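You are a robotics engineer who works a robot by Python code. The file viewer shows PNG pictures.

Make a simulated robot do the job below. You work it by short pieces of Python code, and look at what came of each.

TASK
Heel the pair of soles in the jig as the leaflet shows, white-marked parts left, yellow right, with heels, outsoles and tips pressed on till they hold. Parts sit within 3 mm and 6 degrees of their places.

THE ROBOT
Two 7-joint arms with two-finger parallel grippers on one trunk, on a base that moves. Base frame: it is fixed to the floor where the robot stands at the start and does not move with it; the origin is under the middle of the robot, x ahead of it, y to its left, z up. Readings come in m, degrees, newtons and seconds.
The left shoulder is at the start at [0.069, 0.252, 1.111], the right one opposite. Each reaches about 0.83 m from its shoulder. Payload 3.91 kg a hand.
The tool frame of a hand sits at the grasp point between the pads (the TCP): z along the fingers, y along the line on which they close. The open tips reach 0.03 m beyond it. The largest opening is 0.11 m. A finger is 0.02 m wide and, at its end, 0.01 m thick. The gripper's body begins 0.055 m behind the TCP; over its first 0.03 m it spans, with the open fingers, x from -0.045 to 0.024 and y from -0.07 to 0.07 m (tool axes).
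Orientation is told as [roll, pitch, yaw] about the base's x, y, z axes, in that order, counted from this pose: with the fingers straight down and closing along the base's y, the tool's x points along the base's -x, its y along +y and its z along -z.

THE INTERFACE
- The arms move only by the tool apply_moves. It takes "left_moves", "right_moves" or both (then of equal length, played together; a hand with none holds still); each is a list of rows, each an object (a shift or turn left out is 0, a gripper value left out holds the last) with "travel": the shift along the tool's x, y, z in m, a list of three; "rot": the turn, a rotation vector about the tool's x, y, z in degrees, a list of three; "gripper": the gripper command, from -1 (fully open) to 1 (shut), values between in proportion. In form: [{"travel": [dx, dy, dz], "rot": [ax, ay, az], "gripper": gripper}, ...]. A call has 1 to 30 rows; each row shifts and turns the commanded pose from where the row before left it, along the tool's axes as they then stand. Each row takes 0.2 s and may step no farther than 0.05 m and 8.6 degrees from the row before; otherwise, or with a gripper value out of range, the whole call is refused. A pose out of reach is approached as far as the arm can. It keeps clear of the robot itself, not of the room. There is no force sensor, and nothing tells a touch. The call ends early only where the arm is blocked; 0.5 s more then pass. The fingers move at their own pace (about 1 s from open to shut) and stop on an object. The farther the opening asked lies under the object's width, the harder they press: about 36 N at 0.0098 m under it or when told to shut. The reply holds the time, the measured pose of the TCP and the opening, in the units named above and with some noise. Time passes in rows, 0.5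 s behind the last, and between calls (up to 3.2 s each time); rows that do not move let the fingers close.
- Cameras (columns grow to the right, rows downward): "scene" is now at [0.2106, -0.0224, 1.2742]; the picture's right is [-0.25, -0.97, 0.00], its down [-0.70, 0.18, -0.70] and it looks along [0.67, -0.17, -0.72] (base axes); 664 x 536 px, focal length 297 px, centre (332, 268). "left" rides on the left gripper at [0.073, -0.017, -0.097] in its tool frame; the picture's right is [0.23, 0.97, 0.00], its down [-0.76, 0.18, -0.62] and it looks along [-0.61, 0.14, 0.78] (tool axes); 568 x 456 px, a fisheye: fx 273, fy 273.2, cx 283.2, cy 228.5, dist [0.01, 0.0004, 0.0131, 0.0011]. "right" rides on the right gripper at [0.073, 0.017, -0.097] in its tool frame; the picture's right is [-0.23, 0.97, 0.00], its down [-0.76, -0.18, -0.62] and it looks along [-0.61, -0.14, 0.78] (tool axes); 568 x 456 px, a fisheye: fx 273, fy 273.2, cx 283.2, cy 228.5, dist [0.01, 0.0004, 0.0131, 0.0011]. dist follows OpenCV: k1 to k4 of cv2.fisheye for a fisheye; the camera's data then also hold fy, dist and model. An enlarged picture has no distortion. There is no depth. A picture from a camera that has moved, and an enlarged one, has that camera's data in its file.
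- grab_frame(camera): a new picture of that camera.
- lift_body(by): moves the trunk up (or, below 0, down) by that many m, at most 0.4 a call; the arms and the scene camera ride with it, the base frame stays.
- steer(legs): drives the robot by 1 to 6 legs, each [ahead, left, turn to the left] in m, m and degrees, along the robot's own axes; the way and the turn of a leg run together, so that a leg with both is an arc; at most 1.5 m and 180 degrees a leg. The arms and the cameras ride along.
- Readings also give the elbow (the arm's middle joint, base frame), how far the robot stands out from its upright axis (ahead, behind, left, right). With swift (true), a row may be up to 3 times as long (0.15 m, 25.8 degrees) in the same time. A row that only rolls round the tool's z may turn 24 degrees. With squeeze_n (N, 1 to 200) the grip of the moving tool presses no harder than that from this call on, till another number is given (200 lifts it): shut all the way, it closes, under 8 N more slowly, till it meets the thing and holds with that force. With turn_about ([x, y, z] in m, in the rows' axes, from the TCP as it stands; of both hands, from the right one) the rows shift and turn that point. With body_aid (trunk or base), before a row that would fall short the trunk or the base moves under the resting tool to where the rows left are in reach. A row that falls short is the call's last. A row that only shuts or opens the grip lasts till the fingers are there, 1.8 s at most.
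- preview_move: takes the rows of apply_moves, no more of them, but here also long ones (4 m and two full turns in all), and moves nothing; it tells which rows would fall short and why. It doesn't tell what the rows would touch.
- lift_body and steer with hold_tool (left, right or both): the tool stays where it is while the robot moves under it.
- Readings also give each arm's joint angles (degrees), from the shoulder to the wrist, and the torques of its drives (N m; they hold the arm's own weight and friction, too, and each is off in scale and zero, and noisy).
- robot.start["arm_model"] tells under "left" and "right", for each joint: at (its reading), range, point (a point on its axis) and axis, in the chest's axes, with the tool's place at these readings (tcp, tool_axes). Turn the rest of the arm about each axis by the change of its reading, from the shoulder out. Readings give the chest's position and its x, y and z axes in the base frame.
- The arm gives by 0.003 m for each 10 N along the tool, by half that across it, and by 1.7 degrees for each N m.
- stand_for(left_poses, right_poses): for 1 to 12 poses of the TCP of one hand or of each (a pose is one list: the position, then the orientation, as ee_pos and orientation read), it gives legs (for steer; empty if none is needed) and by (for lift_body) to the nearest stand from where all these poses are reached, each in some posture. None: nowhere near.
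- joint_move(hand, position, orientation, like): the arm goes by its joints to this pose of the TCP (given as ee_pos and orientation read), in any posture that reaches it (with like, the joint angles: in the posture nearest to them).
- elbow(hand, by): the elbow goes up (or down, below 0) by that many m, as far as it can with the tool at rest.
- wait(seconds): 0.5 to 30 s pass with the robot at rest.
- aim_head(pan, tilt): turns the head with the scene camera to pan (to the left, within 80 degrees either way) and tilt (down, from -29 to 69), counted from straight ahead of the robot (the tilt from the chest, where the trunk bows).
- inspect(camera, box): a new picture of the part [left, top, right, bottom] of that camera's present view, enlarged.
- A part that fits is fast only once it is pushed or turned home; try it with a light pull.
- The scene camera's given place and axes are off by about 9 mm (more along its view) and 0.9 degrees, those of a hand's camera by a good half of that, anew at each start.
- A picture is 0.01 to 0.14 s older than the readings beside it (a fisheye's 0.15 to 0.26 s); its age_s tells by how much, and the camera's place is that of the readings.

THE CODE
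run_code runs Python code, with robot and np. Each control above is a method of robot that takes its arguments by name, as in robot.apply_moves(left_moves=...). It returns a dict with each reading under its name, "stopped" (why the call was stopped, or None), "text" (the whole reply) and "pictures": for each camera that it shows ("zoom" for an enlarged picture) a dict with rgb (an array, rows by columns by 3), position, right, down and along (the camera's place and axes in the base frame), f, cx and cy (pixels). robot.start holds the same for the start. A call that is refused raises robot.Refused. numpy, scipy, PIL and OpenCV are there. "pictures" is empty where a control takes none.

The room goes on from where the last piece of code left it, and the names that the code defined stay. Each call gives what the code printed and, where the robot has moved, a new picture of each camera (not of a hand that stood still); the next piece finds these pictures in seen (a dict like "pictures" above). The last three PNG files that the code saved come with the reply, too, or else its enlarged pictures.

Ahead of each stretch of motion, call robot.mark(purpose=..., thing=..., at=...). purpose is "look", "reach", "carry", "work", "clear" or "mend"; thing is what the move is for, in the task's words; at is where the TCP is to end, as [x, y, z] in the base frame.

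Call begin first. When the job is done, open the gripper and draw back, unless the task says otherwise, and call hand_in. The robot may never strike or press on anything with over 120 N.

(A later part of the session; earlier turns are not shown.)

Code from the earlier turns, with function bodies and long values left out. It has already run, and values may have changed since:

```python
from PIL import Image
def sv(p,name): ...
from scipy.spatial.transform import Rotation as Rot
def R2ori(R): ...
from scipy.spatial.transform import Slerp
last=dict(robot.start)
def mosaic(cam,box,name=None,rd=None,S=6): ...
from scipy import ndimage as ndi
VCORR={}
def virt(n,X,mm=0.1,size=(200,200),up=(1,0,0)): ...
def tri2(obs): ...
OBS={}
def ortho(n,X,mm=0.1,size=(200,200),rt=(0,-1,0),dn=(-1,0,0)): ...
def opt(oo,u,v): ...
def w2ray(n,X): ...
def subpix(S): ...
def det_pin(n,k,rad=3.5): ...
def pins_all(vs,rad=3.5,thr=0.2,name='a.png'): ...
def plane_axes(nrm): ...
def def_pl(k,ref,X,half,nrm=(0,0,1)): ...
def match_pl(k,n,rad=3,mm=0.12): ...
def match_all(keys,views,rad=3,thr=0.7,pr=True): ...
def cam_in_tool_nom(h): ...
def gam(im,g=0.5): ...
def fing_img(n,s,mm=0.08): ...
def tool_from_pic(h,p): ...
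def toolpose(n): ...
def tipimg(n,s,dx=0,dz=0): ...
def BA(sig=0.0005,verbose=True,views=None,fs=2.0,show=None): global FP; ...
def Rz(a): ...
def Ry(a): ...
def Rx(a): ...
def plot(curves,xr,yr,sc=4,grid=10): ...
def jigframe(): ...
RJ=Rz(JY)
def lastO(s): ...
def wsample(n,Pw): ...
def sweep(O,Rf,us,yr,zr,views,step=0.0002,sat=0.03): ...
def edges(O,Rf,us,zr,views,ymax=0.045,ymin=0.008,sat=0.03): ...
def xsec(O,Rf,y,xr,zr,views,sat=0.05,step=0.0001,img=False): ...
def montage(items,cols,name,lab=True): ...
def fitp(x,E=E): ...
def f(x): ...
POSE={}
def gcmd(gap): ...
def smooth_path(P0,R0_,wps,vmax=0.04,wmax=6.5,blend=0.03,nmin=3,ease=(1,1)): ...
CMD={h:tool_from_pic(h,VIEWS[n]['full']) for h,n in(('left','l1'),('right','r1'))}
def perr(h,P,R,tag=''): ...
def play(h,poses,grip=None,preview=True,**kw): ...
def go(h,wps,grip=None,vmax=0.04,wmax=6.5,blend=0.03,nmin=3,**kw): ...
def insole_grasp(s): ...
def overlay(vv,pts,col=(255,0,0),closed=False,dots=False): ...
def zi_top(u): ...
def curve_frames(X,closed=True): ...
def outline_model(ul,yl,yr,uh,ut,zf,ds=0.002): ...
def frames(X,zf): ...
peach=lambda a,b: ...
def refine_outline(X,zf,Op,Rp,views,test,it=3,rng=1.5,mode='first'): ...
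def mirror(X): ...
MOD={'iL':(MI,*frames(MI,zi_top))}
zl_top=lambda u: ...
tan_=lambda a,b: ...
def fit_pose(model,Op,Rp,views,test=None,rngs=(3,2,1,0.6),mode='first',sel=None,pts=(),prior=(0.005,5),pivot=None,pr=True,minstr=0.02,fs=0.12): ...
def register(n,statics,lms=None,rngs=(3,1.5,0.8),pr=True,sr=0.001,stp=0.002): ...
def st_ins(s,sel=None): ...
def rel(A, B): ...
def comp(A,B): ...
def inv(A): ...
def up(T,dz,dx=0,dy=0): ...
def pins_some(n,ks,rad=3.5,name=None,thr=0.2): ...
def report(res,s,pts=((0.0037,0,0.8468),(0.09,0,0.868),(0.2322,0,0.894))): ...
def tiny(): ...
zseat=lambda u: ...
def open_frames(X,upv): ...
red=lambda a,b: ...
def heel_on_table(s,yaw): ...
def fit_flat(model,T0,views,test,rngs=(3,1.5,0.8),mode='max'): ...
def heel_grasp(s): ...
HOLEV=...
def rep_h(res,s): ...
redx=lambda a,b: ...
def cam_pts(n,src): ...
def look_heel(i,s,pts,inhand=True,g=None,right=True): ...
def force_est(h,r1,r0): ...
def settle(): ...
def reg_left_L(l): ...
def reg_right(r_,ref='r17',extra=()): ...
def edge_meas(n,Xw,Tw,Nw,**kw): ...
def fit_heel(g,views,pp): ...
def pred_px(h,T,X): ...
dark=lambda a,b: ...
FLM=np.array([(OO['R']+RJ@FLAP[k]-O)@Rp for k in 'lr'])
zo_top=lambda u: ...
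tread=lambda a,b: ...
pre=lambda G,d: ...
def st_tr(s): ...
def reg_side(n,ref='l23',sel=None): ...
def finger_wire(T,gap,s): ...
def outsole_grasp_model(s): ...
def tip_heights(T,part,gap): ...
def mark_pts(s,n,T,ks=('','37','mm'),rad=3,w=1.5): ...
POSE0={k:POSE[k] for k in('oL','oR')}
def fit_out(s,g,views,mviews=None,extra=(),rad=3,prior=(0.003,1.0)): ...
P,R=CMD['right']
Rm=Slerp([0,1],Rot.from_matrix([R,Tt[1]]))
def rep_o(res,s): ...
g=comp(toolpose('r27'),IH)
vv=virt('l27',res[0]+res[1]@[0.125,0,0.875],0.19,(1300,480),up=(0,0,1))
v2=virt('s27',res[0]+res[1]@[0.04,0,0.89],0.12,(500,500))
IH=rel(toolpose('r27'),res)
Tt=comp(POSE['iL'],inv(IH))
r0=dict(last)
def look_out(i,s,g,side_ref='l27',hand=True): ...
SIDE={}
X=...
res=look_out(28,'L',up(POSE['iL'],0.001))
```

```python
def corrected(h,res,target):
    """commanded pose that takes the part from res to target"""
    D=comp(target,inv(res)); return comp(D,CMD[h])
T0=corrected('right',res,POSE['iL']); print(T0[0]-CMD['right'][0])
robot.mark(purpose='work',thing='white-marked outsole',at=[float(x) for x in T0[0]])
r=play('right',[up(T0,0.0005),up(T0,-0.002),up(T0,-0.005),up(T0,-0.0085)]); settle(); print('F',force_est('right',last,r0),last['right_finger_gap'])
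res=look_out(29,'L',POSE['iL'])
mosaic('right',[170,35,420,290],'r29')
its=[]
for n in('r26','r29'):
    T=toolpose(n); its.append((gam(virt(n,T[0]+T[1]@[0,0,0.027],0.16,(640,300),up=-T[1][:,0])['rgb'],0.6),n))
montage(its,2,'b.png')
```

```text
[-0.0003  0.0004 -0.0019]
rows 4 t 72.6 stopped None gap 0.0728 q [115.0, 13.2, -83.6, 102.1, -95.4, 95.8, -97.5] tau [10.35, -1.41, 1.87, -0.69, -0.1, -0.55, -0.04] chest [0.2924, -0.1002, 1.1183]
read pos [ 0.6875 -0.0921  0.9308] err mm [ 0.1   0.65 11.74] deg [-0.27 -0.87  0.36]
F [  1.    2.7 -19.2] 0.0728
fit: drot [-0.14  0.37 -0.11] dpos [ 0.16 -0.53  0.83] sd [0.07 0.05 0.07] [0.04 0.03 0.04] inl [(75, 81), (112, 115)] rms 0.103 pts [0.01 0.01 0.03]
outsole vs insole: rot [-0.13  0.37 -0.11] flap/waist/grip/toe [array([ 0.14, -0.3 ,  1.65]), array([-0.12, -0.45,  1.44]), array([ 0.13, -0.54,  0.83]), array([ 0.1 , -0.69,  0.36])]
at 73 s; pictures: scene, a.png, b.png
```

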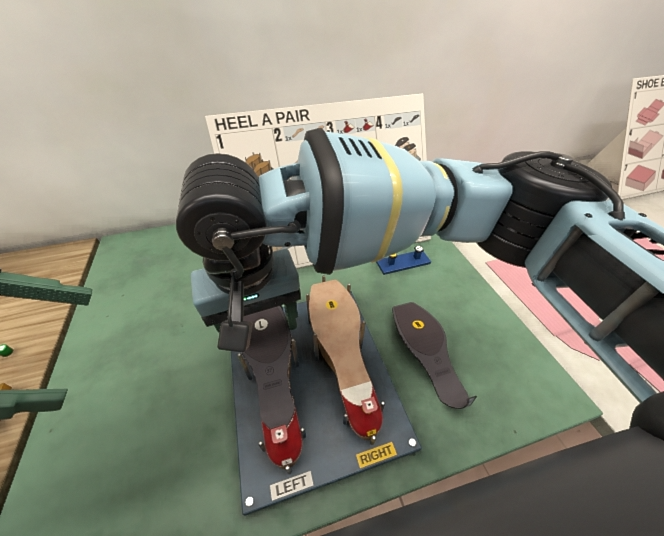

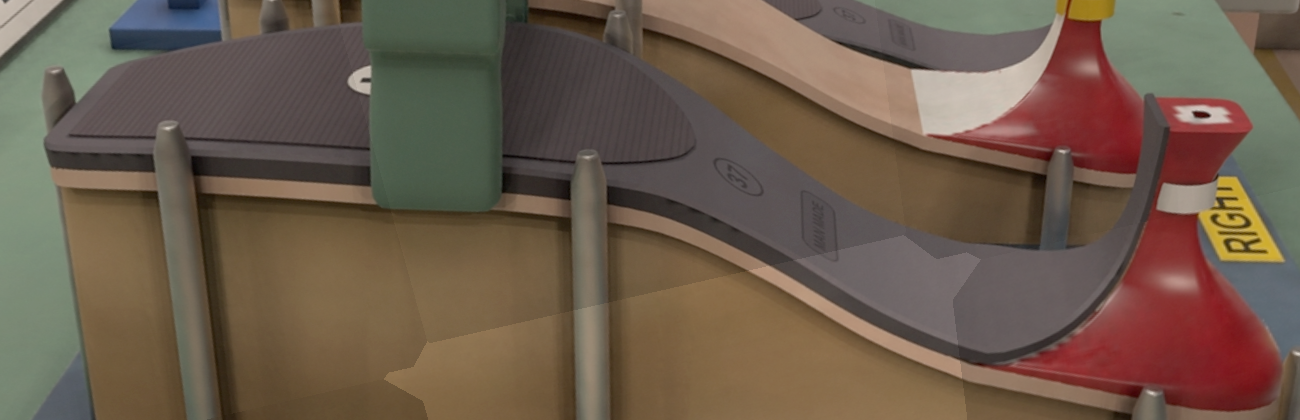

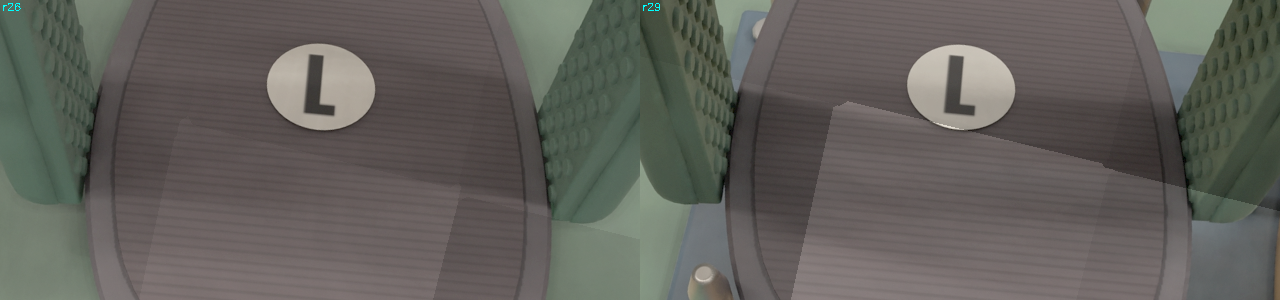

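```python
def joint_pics(n,s,name='a.png'):
    its=[]
    for p in([0.05,0.012,0.876],[0.11,0.021,0.881],[0.2,0.033,0.898]):
        its.append((gam(virt(n,POSE['i'+s][0]+POSE['i'+s][1]@p,0.11,(440,520),up=(0,0,1))['rgb'],0.6),n))
    montage(its[::-1],3,name)
joint_pics('l29','L')
```

```text
at 73 s; pictures: a.png
```

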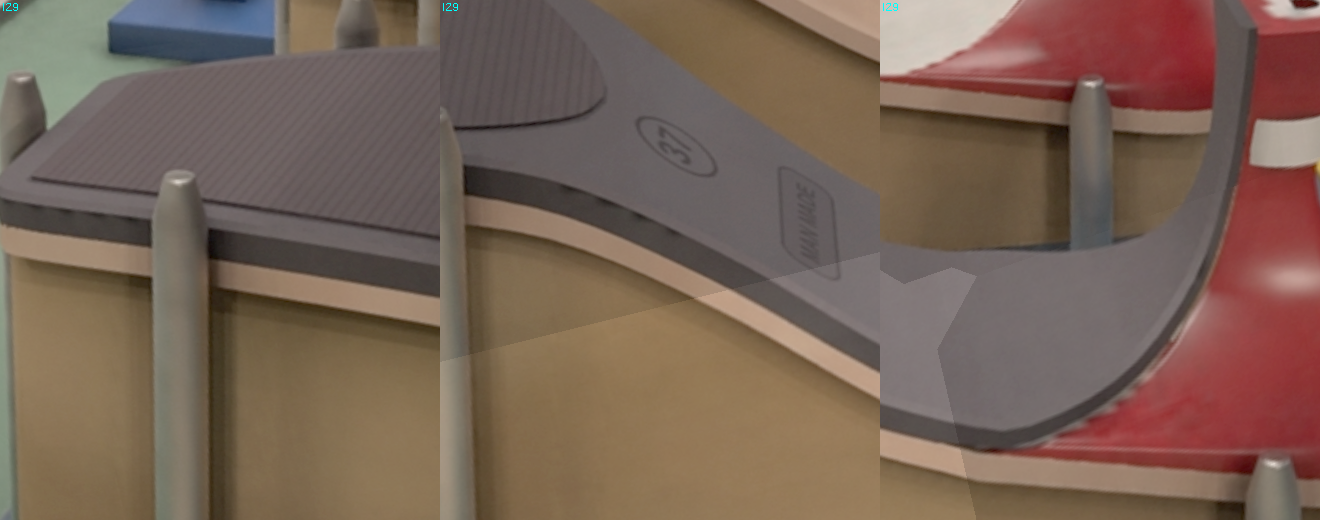

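```python
r=play('right',[up(T0,-0.0035),up(T0,0.001),up(T0,0.0038)]); settle(); print('F',force_est('right',last,r0),last['right_finger_gap'])
res=look_out(30,'L',up(POSE['iL'],0.004)); joint_pics('l30','L','b.png')
```

```text
rows 3 t 74.0 stopped None gap 0.0728 q [115.2, 13.3, -83.2, 102.3, -94.9, 95.9, -97.5] tau [18.31, -1.42, 8.41, -0.32, -0.03, 0.01, -0.03] chest [0.2942, -0.0998, 1.1189]
read pos [ 0.6883 -0.0927  0.935 ] err mm [0.9  0.05 3.64] deg [ 0.01 -0.64  0.37]
F [ 0.6  1.2 -0.9] 0.0728
fit: drot [ 0.18  0.67 -0.1 ] dpos [ 0.46 -0.09 -0.72] sd [0.07 0.04 0.08] [0.04 0.04 0.04] inl [(76, 79), (114, 119)] rms 0.096 pts [0.06 0.04 0.04]
outsole vs insole: rot [ 0.21  0.66 -0.1 ] flap/waist/grip/toe [array([0.44, 0.11, 4.77]), array([-0.03,  0.2 ,  4.37]), array([ 0.42, -0.1 ,  3.29]), array([ 0.37, -0.21,  2.44])]
at 75 s; pictures: scene, a.png, b.png
```

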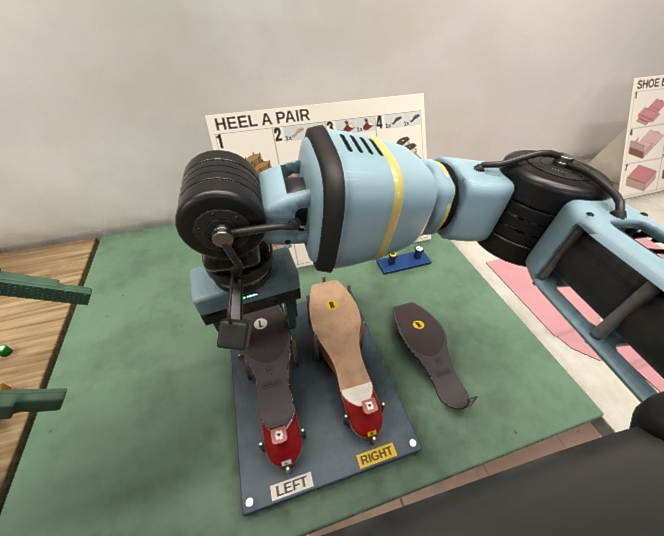

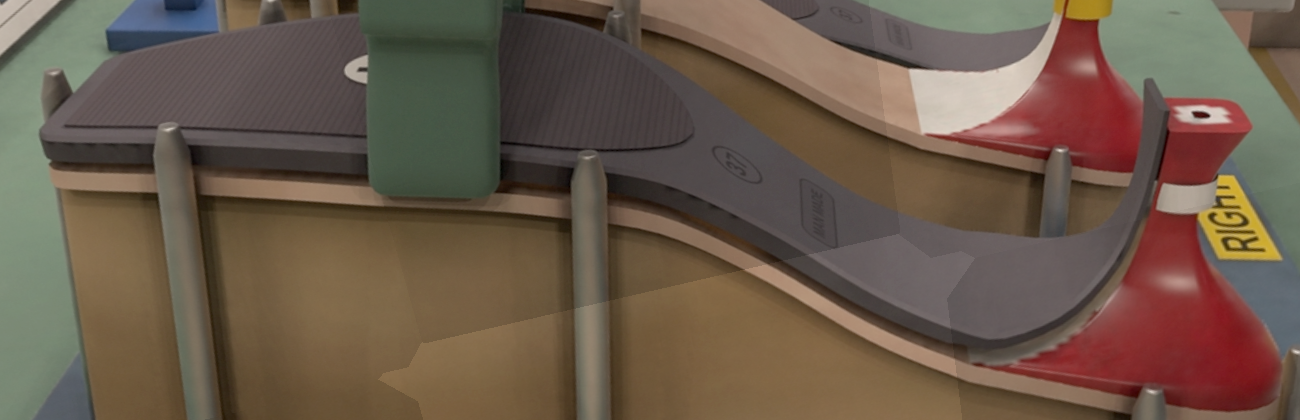

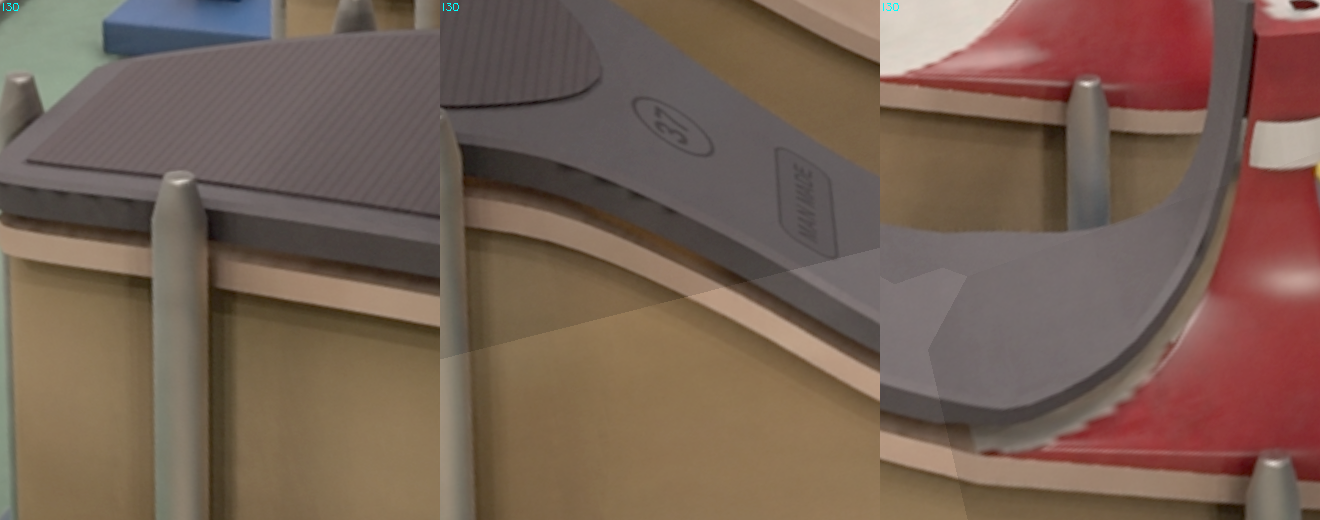

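```python
SEATO=lambda s: comp(POSE['i'+s],(np.array([0.159,0,0.898])+[0,0,0.0008]-Ry(0.37)@[0.159,0,0.898],Ry(0.37)))
T0=corrected('right',res,SEATO('L')); T0=up(T0,0,0.0002); print(T0[0]-CMD['right'][0],R2ori(T0[1]),R2ori(CMD['right'][1]))
robot.mark(purpose='work',thing='white-marked outsole',at=[float(x) for x in T0[0]])
r=play('right',[up(T0,0.007,0.0004),up(T0,0.011,0.0006),up(T0,0.007,0.0004),up(T0,0.002),up(T0,-0.003),up(T0,-0.008),up(T0,-0.012),up(T0,-0.015)]); settle(); print('F',force_est('right',last,r0),last['right_finger_gap'])
res=look_out(31,'L',SEATO('L')); joint_pics('l31','L','b.png')
```

```text
[-0.0004  0.0002 -0.0025] [ 0.1322 -2.1442  5.64  ] [ 0.3577 -1.8634  5.5303]
rows 8 t 76.3 stopped None gap 0.0729 q [114.7, 13.6, -83.4, 102.7, -95.9, 95.2, -97.5] tau [6.36, -0.3, -1.33, -0.78, -0.05, -0.33, 0.03] chest [0.2919, -0.0996, 1.1183]
read pos [ 0.6852 -0.0928  0.9304] err mm [-1.81 -0.24 16.54] deg [ 0.76 -0.88  0.29]
F [  2.4   2.5 -30.3] 0.0728
fit: drot [ 0.16 -0.16 -0.15] dpos [-0.58  0.27 -0.51] sd [0.07 0.05 0.07] [0.04 0.03 0.04] inl [(74, 80), (110, 115)] rms 0.1 pts [0.05 0.01 0.03]
outsole vs insole: rot [ 0.15  0.21 -0.15] flap/waist/grip/toe [array([-0.56,  0.63,  0.75]), array([-0.7 ,  0.65,  0.62]), array([-0.56,  0.3 ,  0.29]), array([-0.58,  0.12,  0.02])]
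at 77 s; pictures: scene, right, a.png, b.png
```

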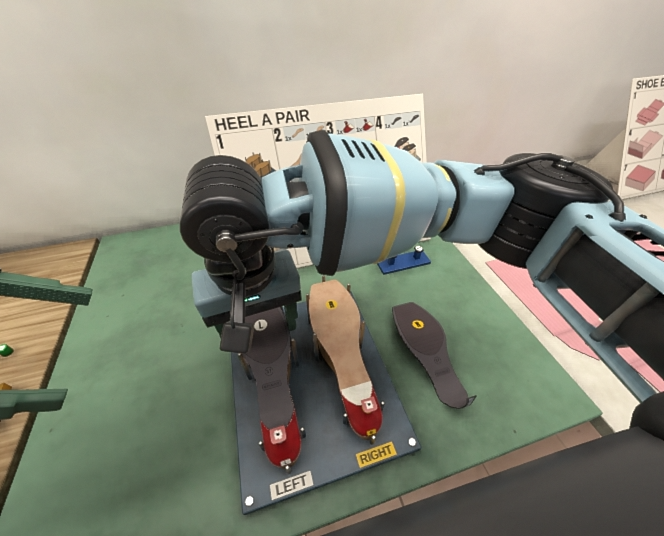

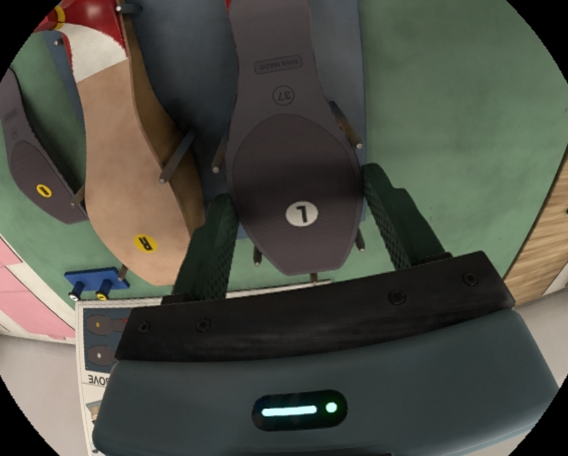

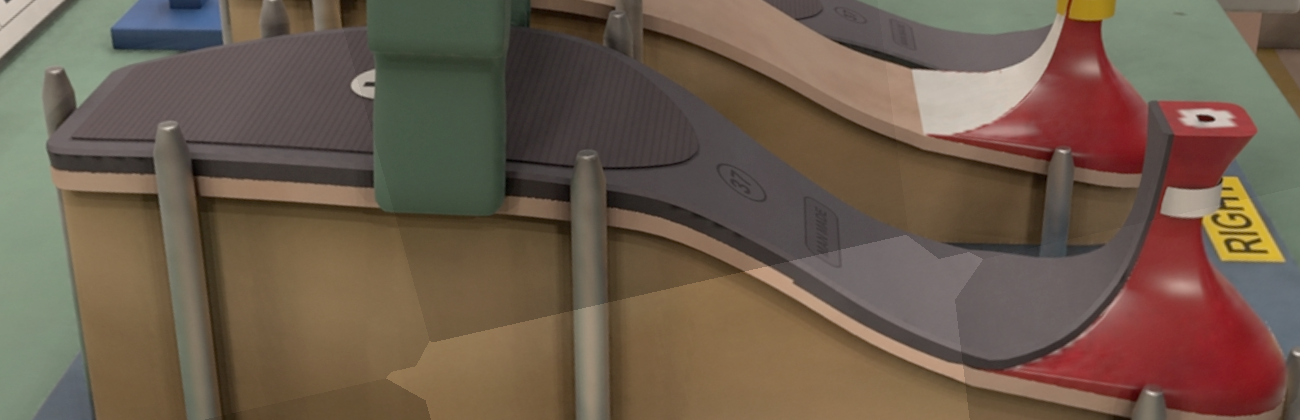

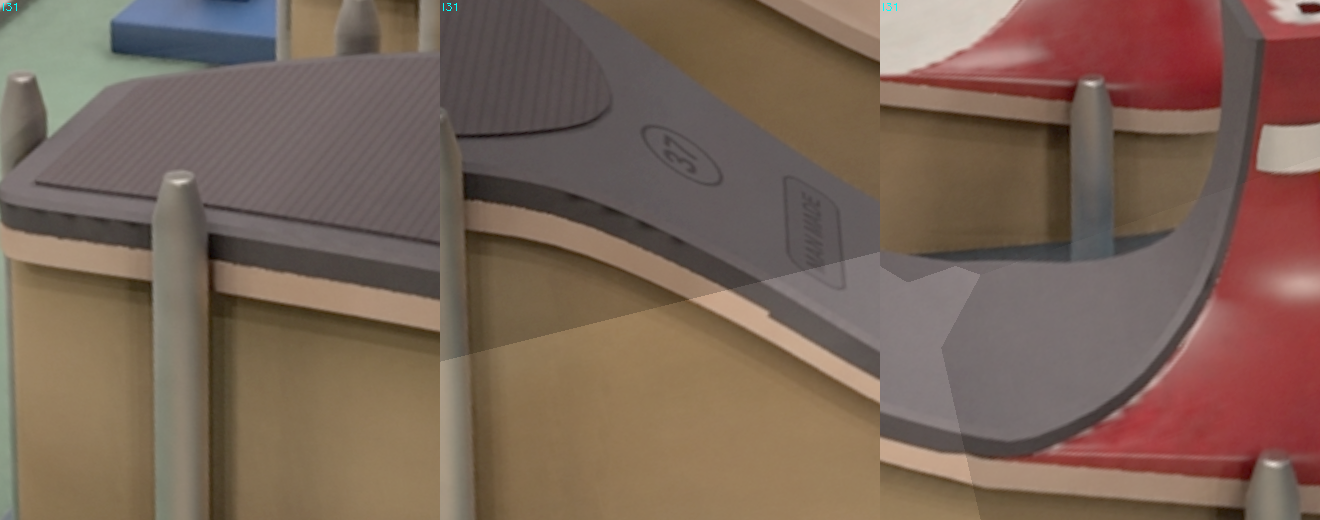

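```python
r=play('right',[up(T0,-0.008),up(T0,-0.002),up(T0,0.0025)]); settle(); print('F',force_est('right',last,r0),last['right_finger_gap'])
res=look_out(32,'L',up(POSE['iL'],0.003))
```

```text
rows 3 t 77.8 stopped None gap 0.0728 q [115.1, 13.4, -83.2, 102.6, -95.0, 96.0, -97.3] tau [18.4, -0.64, 8.5, 0.09, 0.04, -0.03, -0.05] chest [0.2946, -0.1006, 1.1178]
read pos [ 0.6872 -0.0914  0.934 ] err mm [0.19 1.16 2.64] deg [ 0.   -0.36  0.26]
F [ 1.2  0.2 -0.9] 0.0728
fit: drot [-0.41  0.27 -0.31] dpos [-0.65 -0.61  0.41] sd [0.07 0.05 0.08] [0.04 0.04 0.04] inl [(74, 78), (116, 122)] rms 0.105 pts [0.03 0.02 0.03]
outsole vs insole: rot [-0.4   0.28 -0.31] flap/waist/grip/toe [array([-0.68,  0.11,  4.04]), array([-0.88, -0.36,  3.87]), array([-0.69, -0.59,  3.42]), array([-0.71, -1.02,  3.06])]
at 78 s; pictures: scene, right, a.png
```

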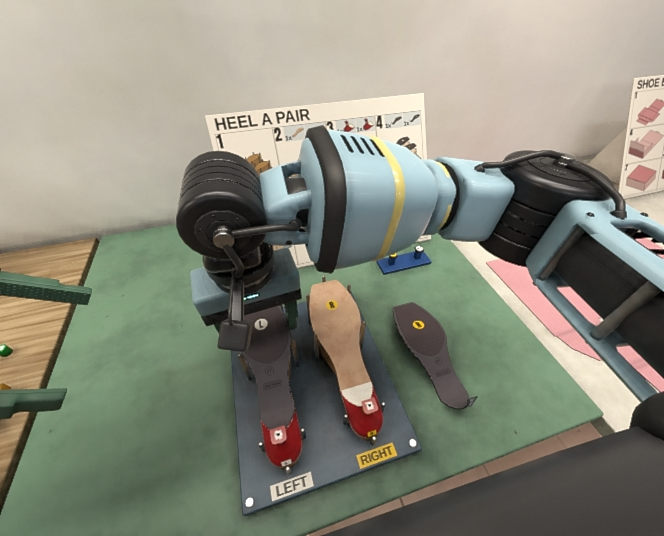

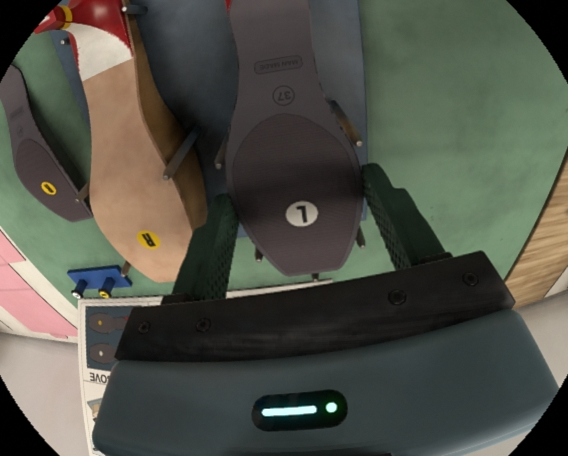

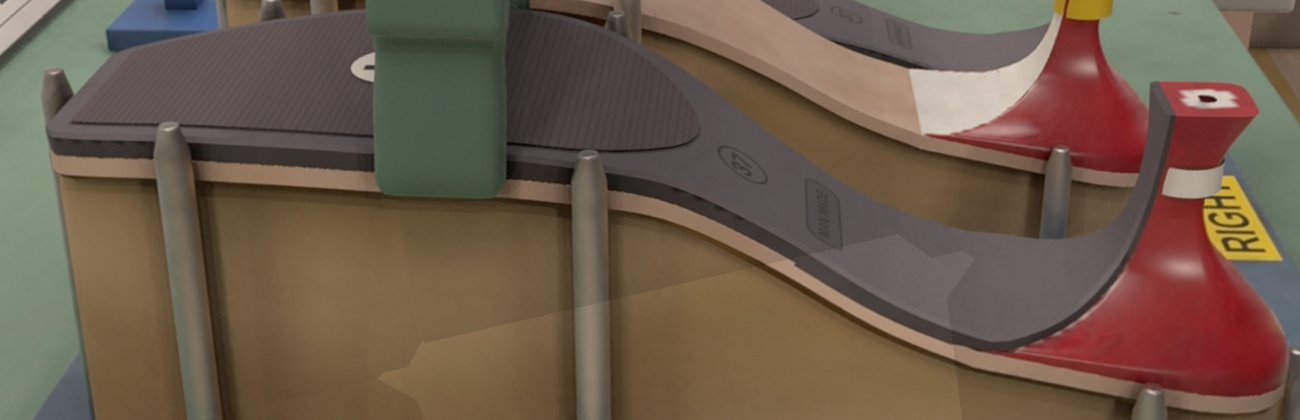

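```python
T1=corrected('right',res,comp(POSE['iL'],(np.array([0.159,0,0.898])+[0,0,0.0003]-Ry(0.2)@[0.159,0,0.898],Ry(0.2)))); print(T1[0]-CMD['right'][0])
r=play('right',[up(T1,0.0015),up(T1,-0.0004)])
robot.mark(purpose='clear',thing='white-marked outsole',at=[float(x) for x in T1[0]+[0,0,0.04]])
r=play('right',[CMD['right']],grip=gcmd(0.087))
POSE['oR']=fit_pose(MOD['tR'],*POSE['oR'],['r1','r0','s1','s23','r7','l1','s0'],tread,mode='max',rngs=(1.5,0.8),pivot=[0.16,0,0.9]); POSE0['oR']=POSE['oR']
TIPH=0.0004
G=comp(POSE['oR'],outsole_grasp_model('R')); print(G[0],R2ori(G[1]))
robot.mark(purpose='reach',thing='yellow-marked outsole',at=[float(x) for x in G[0]])
P,R=CMD['right']; Rm=Slerp([0,1],Rot.from_matrix([R,G[1]]))
r=go('right',[(P+[0,0,0.045],R),(np.r_[G[0][0]+0.012,G[0][1]+0.005,P[2]+0.04],Rm(0.9).as_matrix()),pre(G,0.014)],vmax=0.042,blend=0.025); settle()
tiny()
```

```text
[ 0.0006  0.0004 -0.0031]
rows 2 t 78.9 stopped None gap 0.0728 q [114.9, 13.4, -83.4, 102.3, -95.3, 95.8, -97.5] tau [17.89, -0.4, 8.32, -0.19, -0.08, -0.07, -0.07] chest [0.2946, -0.1006, 1.1179]
read pos [ 0.6885 -0.093   0.9307] err mm [ 0.87 -0.84  2.85] deg [-0.19 -0.37 -0.04]
rows 1 t 79.5 stopped None gap 0.0869 q [114.9, 13.4, -83.4, 102.4, -95.3, 95.7, -97.9] tau [18.8, -0.68, 7.96, 0.44, -0.11, 0.05, 0.06] chest [0.2947, -0.1006, 1.1179]
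read pos [ 0.6887 -0.0931  0.931 ] err mm [ 1.07 -0.94  3.15] deg [-0.19 -0.37  0.36]
fit: drot [ 0.08  0.07 -0.06] dpos [ 0.04 -0.   -0.03] sd [0.04 0.02 0.03] [0.02 0.02 0.03] inl [(149, 149), (150, 150), (149, 149), (150, 150), (147, 150), (149, 149), (148, 148)] rms 0.089 pts 
[ 0.6707 -0.3433  0.8653] [-0.7717 10.1904 -1.9214]
rows 12 t 82.3 stopped None gap 0.0869 q [108.5, 52.6, -84.1, 114.5, -88.7, 95.5, -116.6] tau [14.98, 1.26, 7.37, 0.81, 0.0, 0.01, 0.05] chest [0.2946, -0.1006, 1.1177]
read pos [ 0.6754 -0.3443  0.8812] err mm [ 2.2  -1.08  2.09] deg [-0.14 -0.49  0.44]
at 83 s; pictures: scene, right
```

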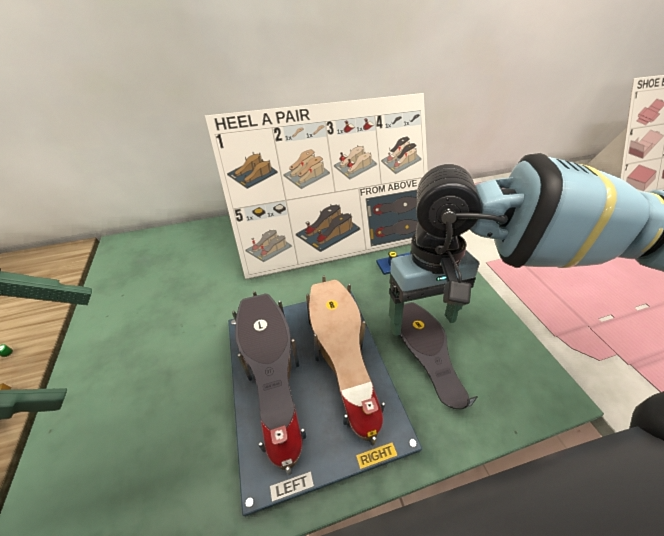

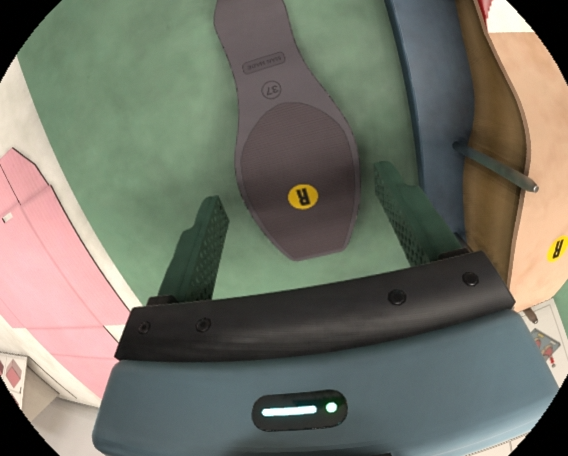

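```python
res=look_out(33,'L',POSE['iL']); POSE['oLs']=res
mosaic('right',[200,35,545,270],'r33')
def reg_pick_R(n):
    match_all(['oR','oR37','oRmm'],[n],rad=7,pr=False); register(n,[],sr=0.001,pr=False)
    xi=MOD['iR'][0]
    register(n,[st_tr('R'),st_ins('R',(xi[:,0]>0.07)&(xi[:,1]<0))],sr=0.001,rngs=(1.5,0.7)); perr('right',*toolpose(n),'true')
reg_pick_R('r33')
tip_heights(toolpose('r33'),POSE['oR'],0.087)
```

```text
fit: drot [-0.01  0.16  0.35] dpos [0.09 0.57 0.37] sd [0.07 0.05 0.07] [0.05 0.03 0.04] inl [(149, 149), (141, 142)] rms 0.114 pts [0.01 0.15 0.18]
outsole vs insole: rot [-0.01  0.16  0.35] flap/waist/grip/toe [array([ 0.11, -0.22,  0.72]), array([-0.  , -0.02,  0.63]), array([0.1 , 0.56, 0.37]), array([0.09, 1.  , 0.17])]
reg r33 [-0.003  0.186  0.001] [ 2.24 -0.68 -3.58] sd [0.19 0.07 0.09] inl [(150, 150), (69, 71)] rms 0.065 lm {'oR': 0.08, 'oR37': 0.15}
true pos [ 0.6758 -0.3453  0.8787] err mm [ 2.6  -2.09 -0.42] deg [-0.04 -0.42  0.5 ]
tip corners (u,y,above bottom): [(154.0, 42.7, 14.43), (173.9, 41.5, 14.48), (148.6, -44.1, 15.38), (168.6, -45.4, 14.71)]
at 83 s; pictures: a.png
```

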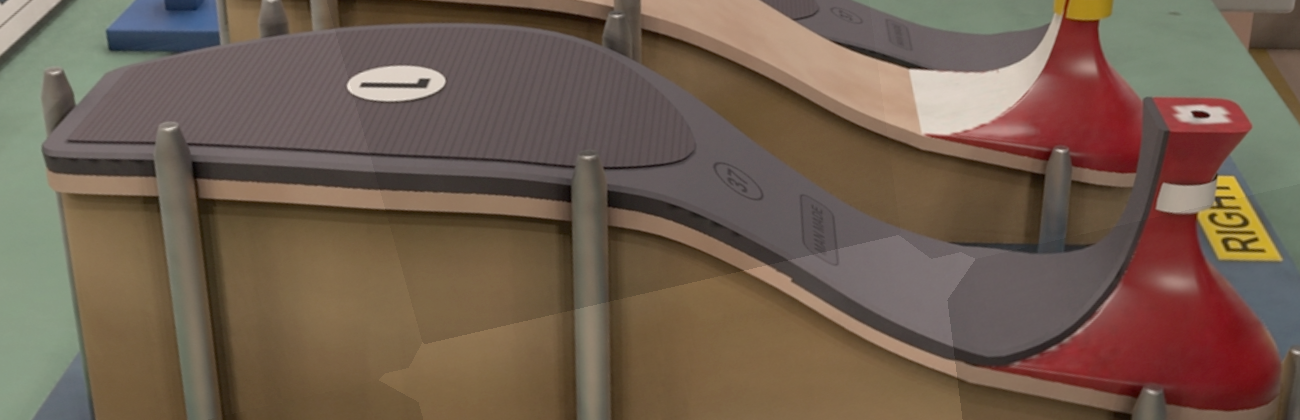

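```python
CMD['right']=toolpose('r33'); TIPH=0.0002
G=comp(POSE['oR'],outsole_grasp_model('R'))
r=go('right',[G],vmax=0.008); settle()
mosaic('right',[200,35,545,280],'r34'); reg_pick_R('r34'); tip_heights(toolpose('r34'),POSE['oR'],0.087); tiny()
```

```text
rows 4 t 84.0 stopped None gap 0.0869 q [109.3, 52.8, -86.7, 115.4, -88.7, 93.4, -115.3] tau [15.75, -0.11, 7.96, 0.18, 0.16, 0.11, -0.03] chest [0.2949, -0.1001, 1.1146]
read pos [ 0.6688 -0.3417  0.8672] err mm [-1.88  1.63  2.06] deg [ 0.06 -0.19 -0.19]
reg r34 [-0.002  0.271  0.126] [ 1.05 -0.72 -1.45] sd [0.18 0.08 0.1 ] inl [(149, 149), (64, 69)] rms 0.064 lm {'oR': 0.09, 'oR37': 0.13, 'oRmm': 0.07}
true pos [ 0.6703 -0.342   0.866 ] err mm [-0.39  1.3   0.89] deg [ 0.03  0.07 -0.04]
tip corners (u,y,above bottom): [(151.5, 46.3, 1.43), (171.5, 44.9, 0.99), (145.4, -40.5, 2.41), (165.4, -41.9, 1.01)]
at 84 s; pictures: scene, right
```

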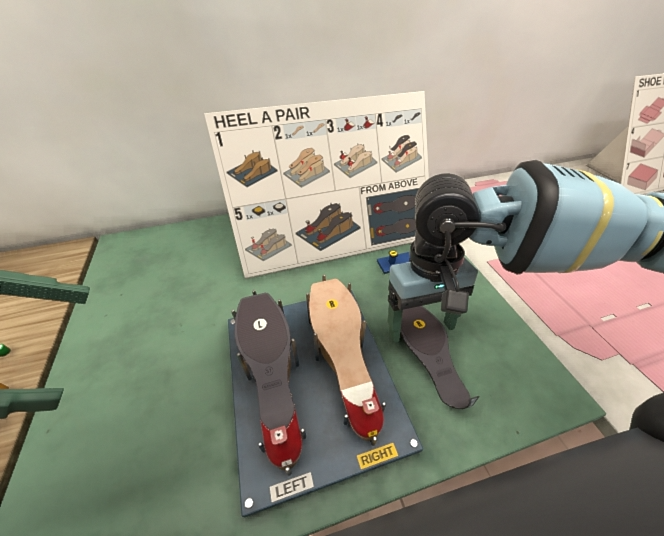

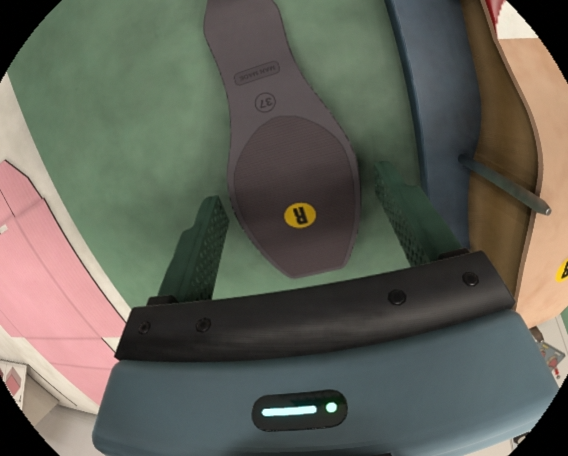

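```python
T=CMD['right']; T=(T[0]+T[1][:,2]*0.0007-T[1][:,1]*0.0011+[0.0004,0,0],T[1])
r=play('right',[T,T],grip={1:1.0}); settle()
mosaic('right',[200,35,545,280],'r35'); mosaic('scene',[300,275,490,470],'s35')
VCORR['r35']=VCORR['r34'].copy(); xi=MOD['iR'][0]; register('r35',[st_ins('R',(xi[:,0]>0.07)&(xi[:,1]<0))],sr=0.0015,rngs=(3,1.5,0.7))
pins_some('s35',['Rheel','Rh_l','Rh_r','Rm_l','Rm_r','Rf_r','Rf_l','Rtoe'],rad=2); register('s35',[st_ins('R',xi[:,0]>0.07)],rngs=(1.2,0.7))
perr('right',*toolpose('r35'),'true')
res=fit_out('R',POSE['oR'],['r35','s35'])
tip_heights(toolpose('r35'),res,last['right_finger_gap'])
res1=fit_out('R',POSE['oR'],['r35']); tip_heights(toolpose('r35'),res1,last['right_finger_gap']); tiny()
```

```text
rows 2 t 85.5 stopped None gap 0.0729 q [109.3, 52.9, -86.6, 115.4, -88.7, 93.5, -115.5] tau [14.68, 0.47, 6.84, 0.33, 0.08, 0.02, -0.05] chest [0.2947, -0.1, 1.1147]
read pos [ 0.6696 -0.3424  0.8682] err mm [-1.32  2.03  3.74] deg [-0.03 -0.09  0.13]
reg r35 [-0.002  0.006 -0.004] [ 1.09  0.66 -3.07] sd [0.31 0.39 0.34] inl [(69, 69)] rms 0.096 lm {}
reg s35 [-0.001 -0.002 -0.007] [ 0.4  -0.45 -0.3 ] sd [0.18 0.18 0.19] inl [(185, 186)] rms 0.077 lm {'Rheel': 0.07, 'Rh_l': 0.09, 'Rh_r': 0.03, 'Rm_l': 0.07, 'Rm_r': 0.15, 'Rf_r': 0.06, 'Rf_l': 0.11, 'Rtoe': 0.07}
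true pos [ 0.6702 -0.3419  0.8649] err mm [-0.76  2.51  0.42] deg [ 0.06 -0.13 -0.17]
fit: drot [-0.02  0.84  0.14] dpos [-1.04  1.04  1.75] sd [0.18 0.07 0.13] [0.06 0.04 0.1 ] inl [(85, 91), (89, 100)] rms 0.125 pts [0.86 1.81 2.62 0.27 0.38 0.49]
tip corners (u,y,above bottom): [(152.8, 38.4, -1.47), (172.8, 36.9, -1.38), (147.4, -34.3, -0.88), (167.3, -35.8, -1.57)]
fit: drot [-0.1  -0.13 -0.  ] dpos [ 0.08  1.49 -1.3 ] sd [0.21 0.11 0.07] [0.06 0.04 0.13] inl [(149, 149)] rms 0.055 pts [0.08 0.11 0.07]
tip corners (u,y,above bottom): [(150.9, 38.0, 1.71), (170.8, 36.5, 1.21), (145.7, -34.7, 2.37), (165.6, -36.2, 1.03)]
at 86 s; pictures: scene, right
```

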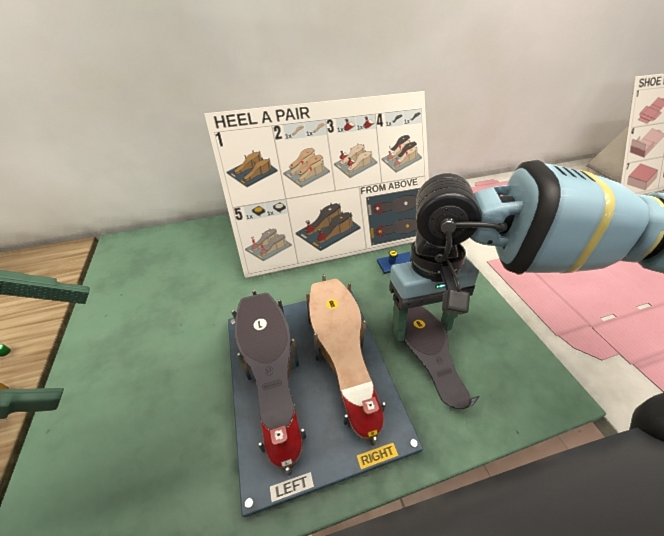

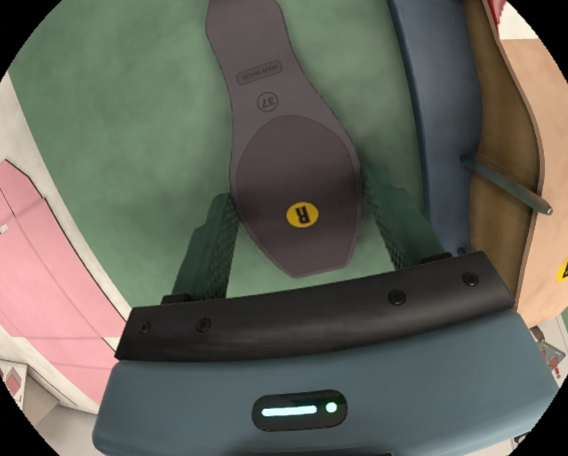

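```python
res=fit_flat(MOD['tR'],POSE['oR'],['s35'],tread,rngs=(2,1.2,0.7))
register('r35',[(MOD['tR'],*res,tread,'max',None),st_ins('R',(xi[:,0]>0.07)&(xi[:,1]<0))],sr=0.002,rngs=(2,1.2,0.7)); perr('right',*toolpose('r35'),'true')
tip_heights(toolpose('r35'),res,0.0729)
rl=fit_out('L',comp(toolpose('r26'),IH),['r26']); tip_heights(toolpose('r26'),rl,0.0728)
T=toolpose('r35'); its=[]
for s in(1,-1):
    W=finger_wire(T,0.0729,s)+T[1][:,2]*0.001; vv=virt('s35',W[1:3].mean(0)+[0,0,0.003],0.1,(400,330),up=(0,0,1)); vv['rgb']=gam(vv['rgb'],0.6); its.append((overlay(vv,W,(255,0,0)),f'{s}'))
montage(its,2,'a.png')
```

```text
flat [-0.18  0.08  0.23] [('s35', 99, -0.0, 0.17)]
reg r35 [-0.071  0.21   0.304] [ 1.28 -0.92 -1.55] sd [0.19 0.21 0.12] inl [(149, 149), (67, 70)] rms 0.067 lm {}
true pos [ 0.6701 -0.3433  0.8662] err mm [-0.84  1.09  1.77] deg [-0.01  0.07  0.13]
tip corners (u,y,above bottom): [(150.9, 37.9, 1.68), (170.9, 36.5, 1.16), (145.7, -34.8, 2.56), (165.7, -36.2, 1.22)]
fit: drot [ 0.01 -0.07 -0.15] dpos [-0.05  0.12  0.02] sd [0.25 0.12 0.12] [0.05 0.04 0.13] inl [(149, 149)] rms 0.063 pts [0.05 0.18 0.18]
tip corners (u,y,above bottom): [(147.3, 34.9, 1.51), (167.2, 36.3, 0.42), (152.3, -37.7, 0.4), (172.3, -36.3, 0.05)]
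at 86 s; pictures: a.png
```

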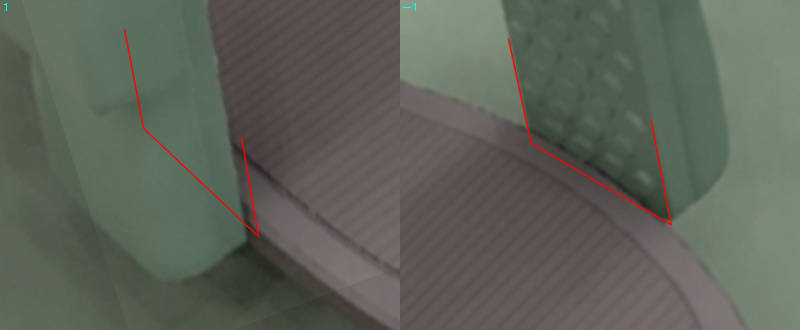

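```python
IH=rel(toolpose('r35'),res); CMD['right']=toolpose('r35'); P,R=CMD['right']
SEATO=lambda s,h=0.0004,p=0.2: comp(POSE['i'+s],(np.array([0.159,0,0.898+h])-Ry(p)@[0.159,0,0.898],Ry(p)))
Tt=comp(SEATO('R'),inv(IH)); print(Tt[0],R2ori(Tt[1]))
robot.mark(purpose='carry',thing='yellow-marked outsole',at=[float(x) for x in Tt[0]])
Rm=Slerp([0,1],Rot.from_matrix([R,Tt[1]]))
r=go('right',[(P+[0,0,0.035],R),(np.r_[P[0]+0.02,P[1]+0.025,Tt[0][2]+0.045],Rm(0.9).as_matrix()),up(Tt,0.045,0.008,-0.003),up(Tt,0.015,0.003)],vmax=0.03,blend=0.022); settle()
mosaic('right',[200,35,420,280],'r36')
res=look_out(36,'R',up(SEATO('R'),0.015,0.003))
g=fit_out('R',comp(toolpose('r36'),IH),['r36']); IH1=rel(toolpose('r36'),g); tip_heights(toolpose('r36'),g,0.0729)
```

```text
[ 0.6899 -0.2006  0.9297] [-0.0329 -1.6821 -1.9756]
rows 12 t 88.7 stopped None gap 0.0729 q [118.9, 30.9, -83.4, 112.4, -89.7, 95.8, -96.1] tau [17.45, -0.29, 8.36, -0.26, -0.11, -0.1, -0.03] chest [0.2954, -0.1011, 1.1138]
read pos [ 0.6931 -0.1994  0.9463] err mm [0.2  1.06 1.57] deg [ 0.14  0.08 -0.42]
fit: drot [-0.29  0.44 -0.39] dpos [ 1.09  0.72 -0.4 ] sd [0.07 0.05 0.11] [0.05 0.04 0.03] inl [(102, 111), (110, 115)] rms 0.101 pts [0.08 0.17]
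outsole vs insole: rot [-0.28  0.65 -0.39] flap/waist/grip/toe [array([ 4.11,  1.55, 16.45]), array([ 3.65,  1.13, 16.07]), array([ 4.08,  0.67, 15.01]), array([ 4.03,  0.14, 14.18])]
fit: drot [-0.2   0.16  0.03] dpos [0.04 0.01 0.13] sd [0.21 0.1  0.05] [0.07 0.04 0.12] inl [(147, 147)] rms 0.052 pts [0.1  0.14 0.14]
tip corners (u,y,above bottom): [(150.9, 37.9, 1.65), (170.9, 36.5, 1.19), (145.7, -34.8, 2.28), (165.6, -36.2, 0.98)]
at 89 s; pictures: scene, right, a.png
```

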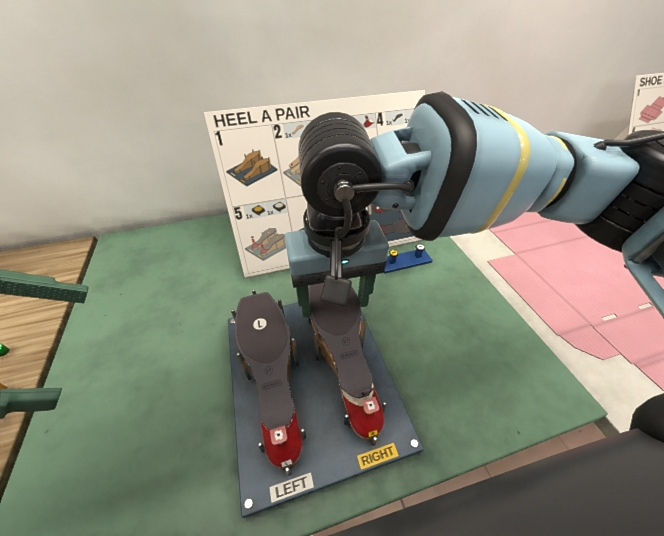

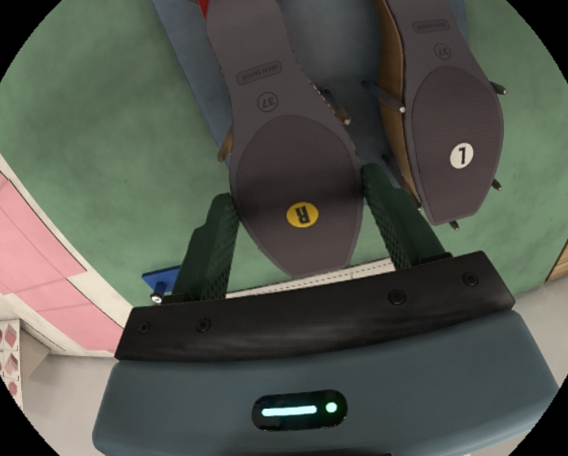

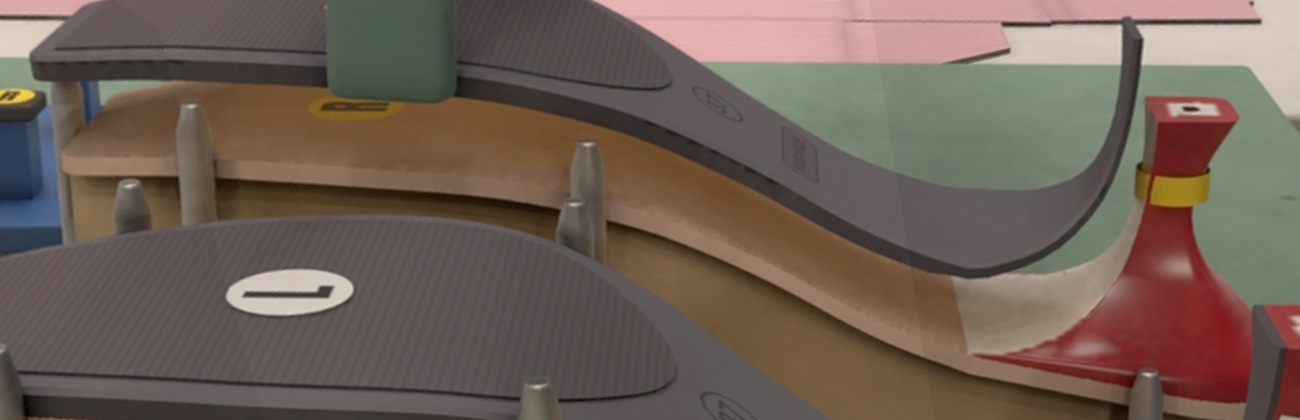

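```python
T0=up(corrected('right',res,SEATO('R')),0,0,-0.0003); print(T0[0]-CMD['right'][0])
r=play('right',[up(T0,0.014,0.0015),up(T0,0.011,0.0007),up(T0,0.007,0.0004),up(T0,0.0035,0.0003),up(T0,0.0015,0.0003)]); settle(); r0=dict(last)
res=look_out(37,'R',up(SEATO('R'),0.002))
```

```text
[-0.0043 -0.0013 -0.0146]
rows 5 t 90.5 stopped None gap 0.0729 q [117.5, 31.8, -84.1, 114.3, -91.7, 94.5, -95.8] tau [17.23, -0.53, 8.0, -0.37, 0.06, -0.03, -0.04] chest [0.2955, -0.101, 1.1139]
read pos [ 0.6874 -0.2006  0.9334] err mm [-1.49  1.16  1.8 ] deg [ 0.12 -0.09 -0.2 ]
fit: drot [ 0.04 -0.18  0.12] dpos [-0.51 -0.93 -0.57] sd [0.08 0.05 0.12] [0.05 0.04 0.04] inl [(99, 102), (105, 112)] rms 0.102 pts [0.11 0.22]
outsole vs insole: rot [0.03 0.02 0.12] flap/waist/grip/toe [array([-0.54, -1.19,  1.87]), array([-0.55, -1.09,  1.86]), array([-0.54, -0.91,  1.83]), array([-0.54, -0.75,  1.81])]
at 91 s; pictures: scene, right, a.png
```

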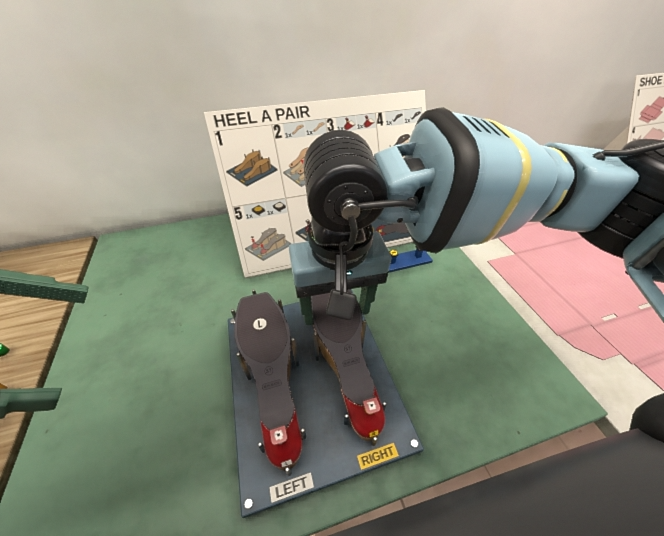

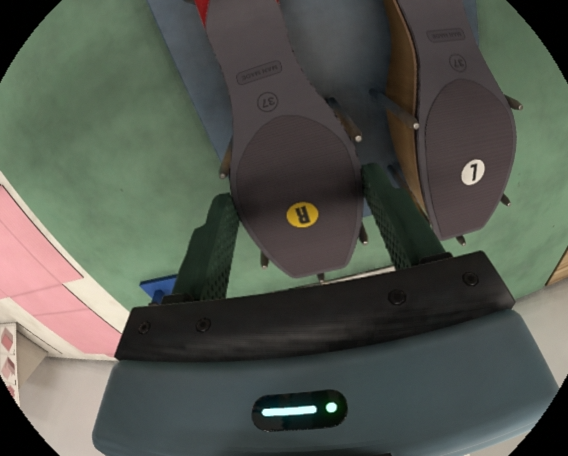

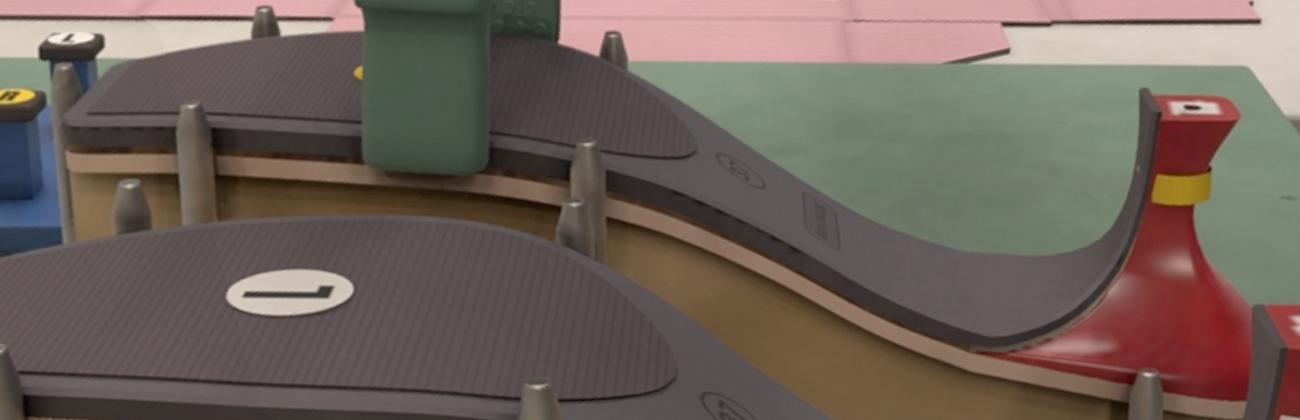

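```python
def find_hole(n,X,rad=3.0):
    oo=ortho(n,X,0.05,(240,240),rt=-RJ[:,1],dn=-RJ[:,0]); im=oo['rgb'].astype(float); g=ndi.gaussian_filter(im[...,1],1.0)
    yy,xx=np.mgrid[:240,:240]; near=np.hypot(xx-120,yy-120)<(rad+2)/0.05
    lab,N=ndi.label((g<0.42*np.percentile(g[near],90))&near)
    best=None
    for i in range(1,N+1):
        m=lab==i; a=m.sum()*0.0025
        if 5<a<16:
            c=np.array([xx[m].mean(),yy[m].mean()]); d=np.hypot(*(c-120))
            if best is None or d<best[0]: best=(d,c,a,np.ptp(xx[m])*0.05,np.ptp(yy[m])*0.05,yy[m].max())
    if best is None: return None,oo
    return opt(oo,*best[1]),best[2:5]
for s in 'LR':
    X=POSE['i'+s][0]+POSE['i'+s][1]@HOLEV
    for n in('s23','s36','s37'):
        p,info=find_hole(n,X); print(s,n,((p-X)@RJ*1000).round(2) if p is not None else None,np.round(info,2) if p is not None else '')
```

```text
L s23 [-0.07  0.05  0.  ] [9.55 3.7  3.1 ]
L s36 [ 0.01 -0.12  0.  ] [9.66 3.7  3.05]
L s37 [-0.01 -0.12  0.  ] [9.58 3.65 3.05]
R s23 [0.03 0.04 0.  ] [9.49 3.65 3.05]
R s36 [0.03 0.04 0.  ] [9.47 3.65 3.  ]
R s37 [-0.51 -1.09  0.  ] [9.34 3.65 3.05]
at 91 s; pictures: none, as the robot has not moved
```

```python
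T0=up(CMD['right'],-0.0011,0.0006,0.0004); T0=(T0[0],Rz(0.15)@T0[1])
robot.mark(purpose='work',thing='yellow-marked outsole',at=[float(x) for x in T0[0]])
r=play('right',[up(T0,-0.001),up(T0,-0.005,0.0002),up(T0,-0.009,0.0004),up(T0,-0.013,0.0006),up(T0,-0.0155,0.0007)]); settle(); print('F',force_est('right',last,r0),last['right_finger_gap'])
res=look_out(38,'R',SEATO('R')); joint_pics('l38','R','b.png')
```

```text
rows 5 t 92.2 stopped None gap 0.0729 q [117.1, 31.6, -84.3, 114.0, -92.6, 94.3, -95.9] tau [5.09, -0.8, -1.49, -0.84, -0.61, -1.05, 0.02] chest [0.2932, -0.1008, 1.1132]
read pos [ 0.6883 -0.2004  0.9317] err mm [-1.88  0.92 16.7 ] deg [-0.09 -0.58 -0.56]
F [  4.9   3.8 -32.1] 0.0729
fit: drot [-0.38  0.19  0.12] dpos [ 0.26 -0.54 -0.47] sd [0.08 0.05 0.1 ] [0.05 0.04 0.04] inl [(96, 98), (99, 105)] rms 0.101 pts [0.08 0.2 ]
outsole vs insole: rot [-0.37  0.4   0.12] flap/waist/grip/toe [array([ 0.24, -0.81,  0.82]), array([-0.04, -1.01,  0.59]), array([ 0.23, -0.57, -0.07]), array([ 0.2 , -0.45, -0.58])]
at 93 s; pictures: scene, a.png, b.png
```

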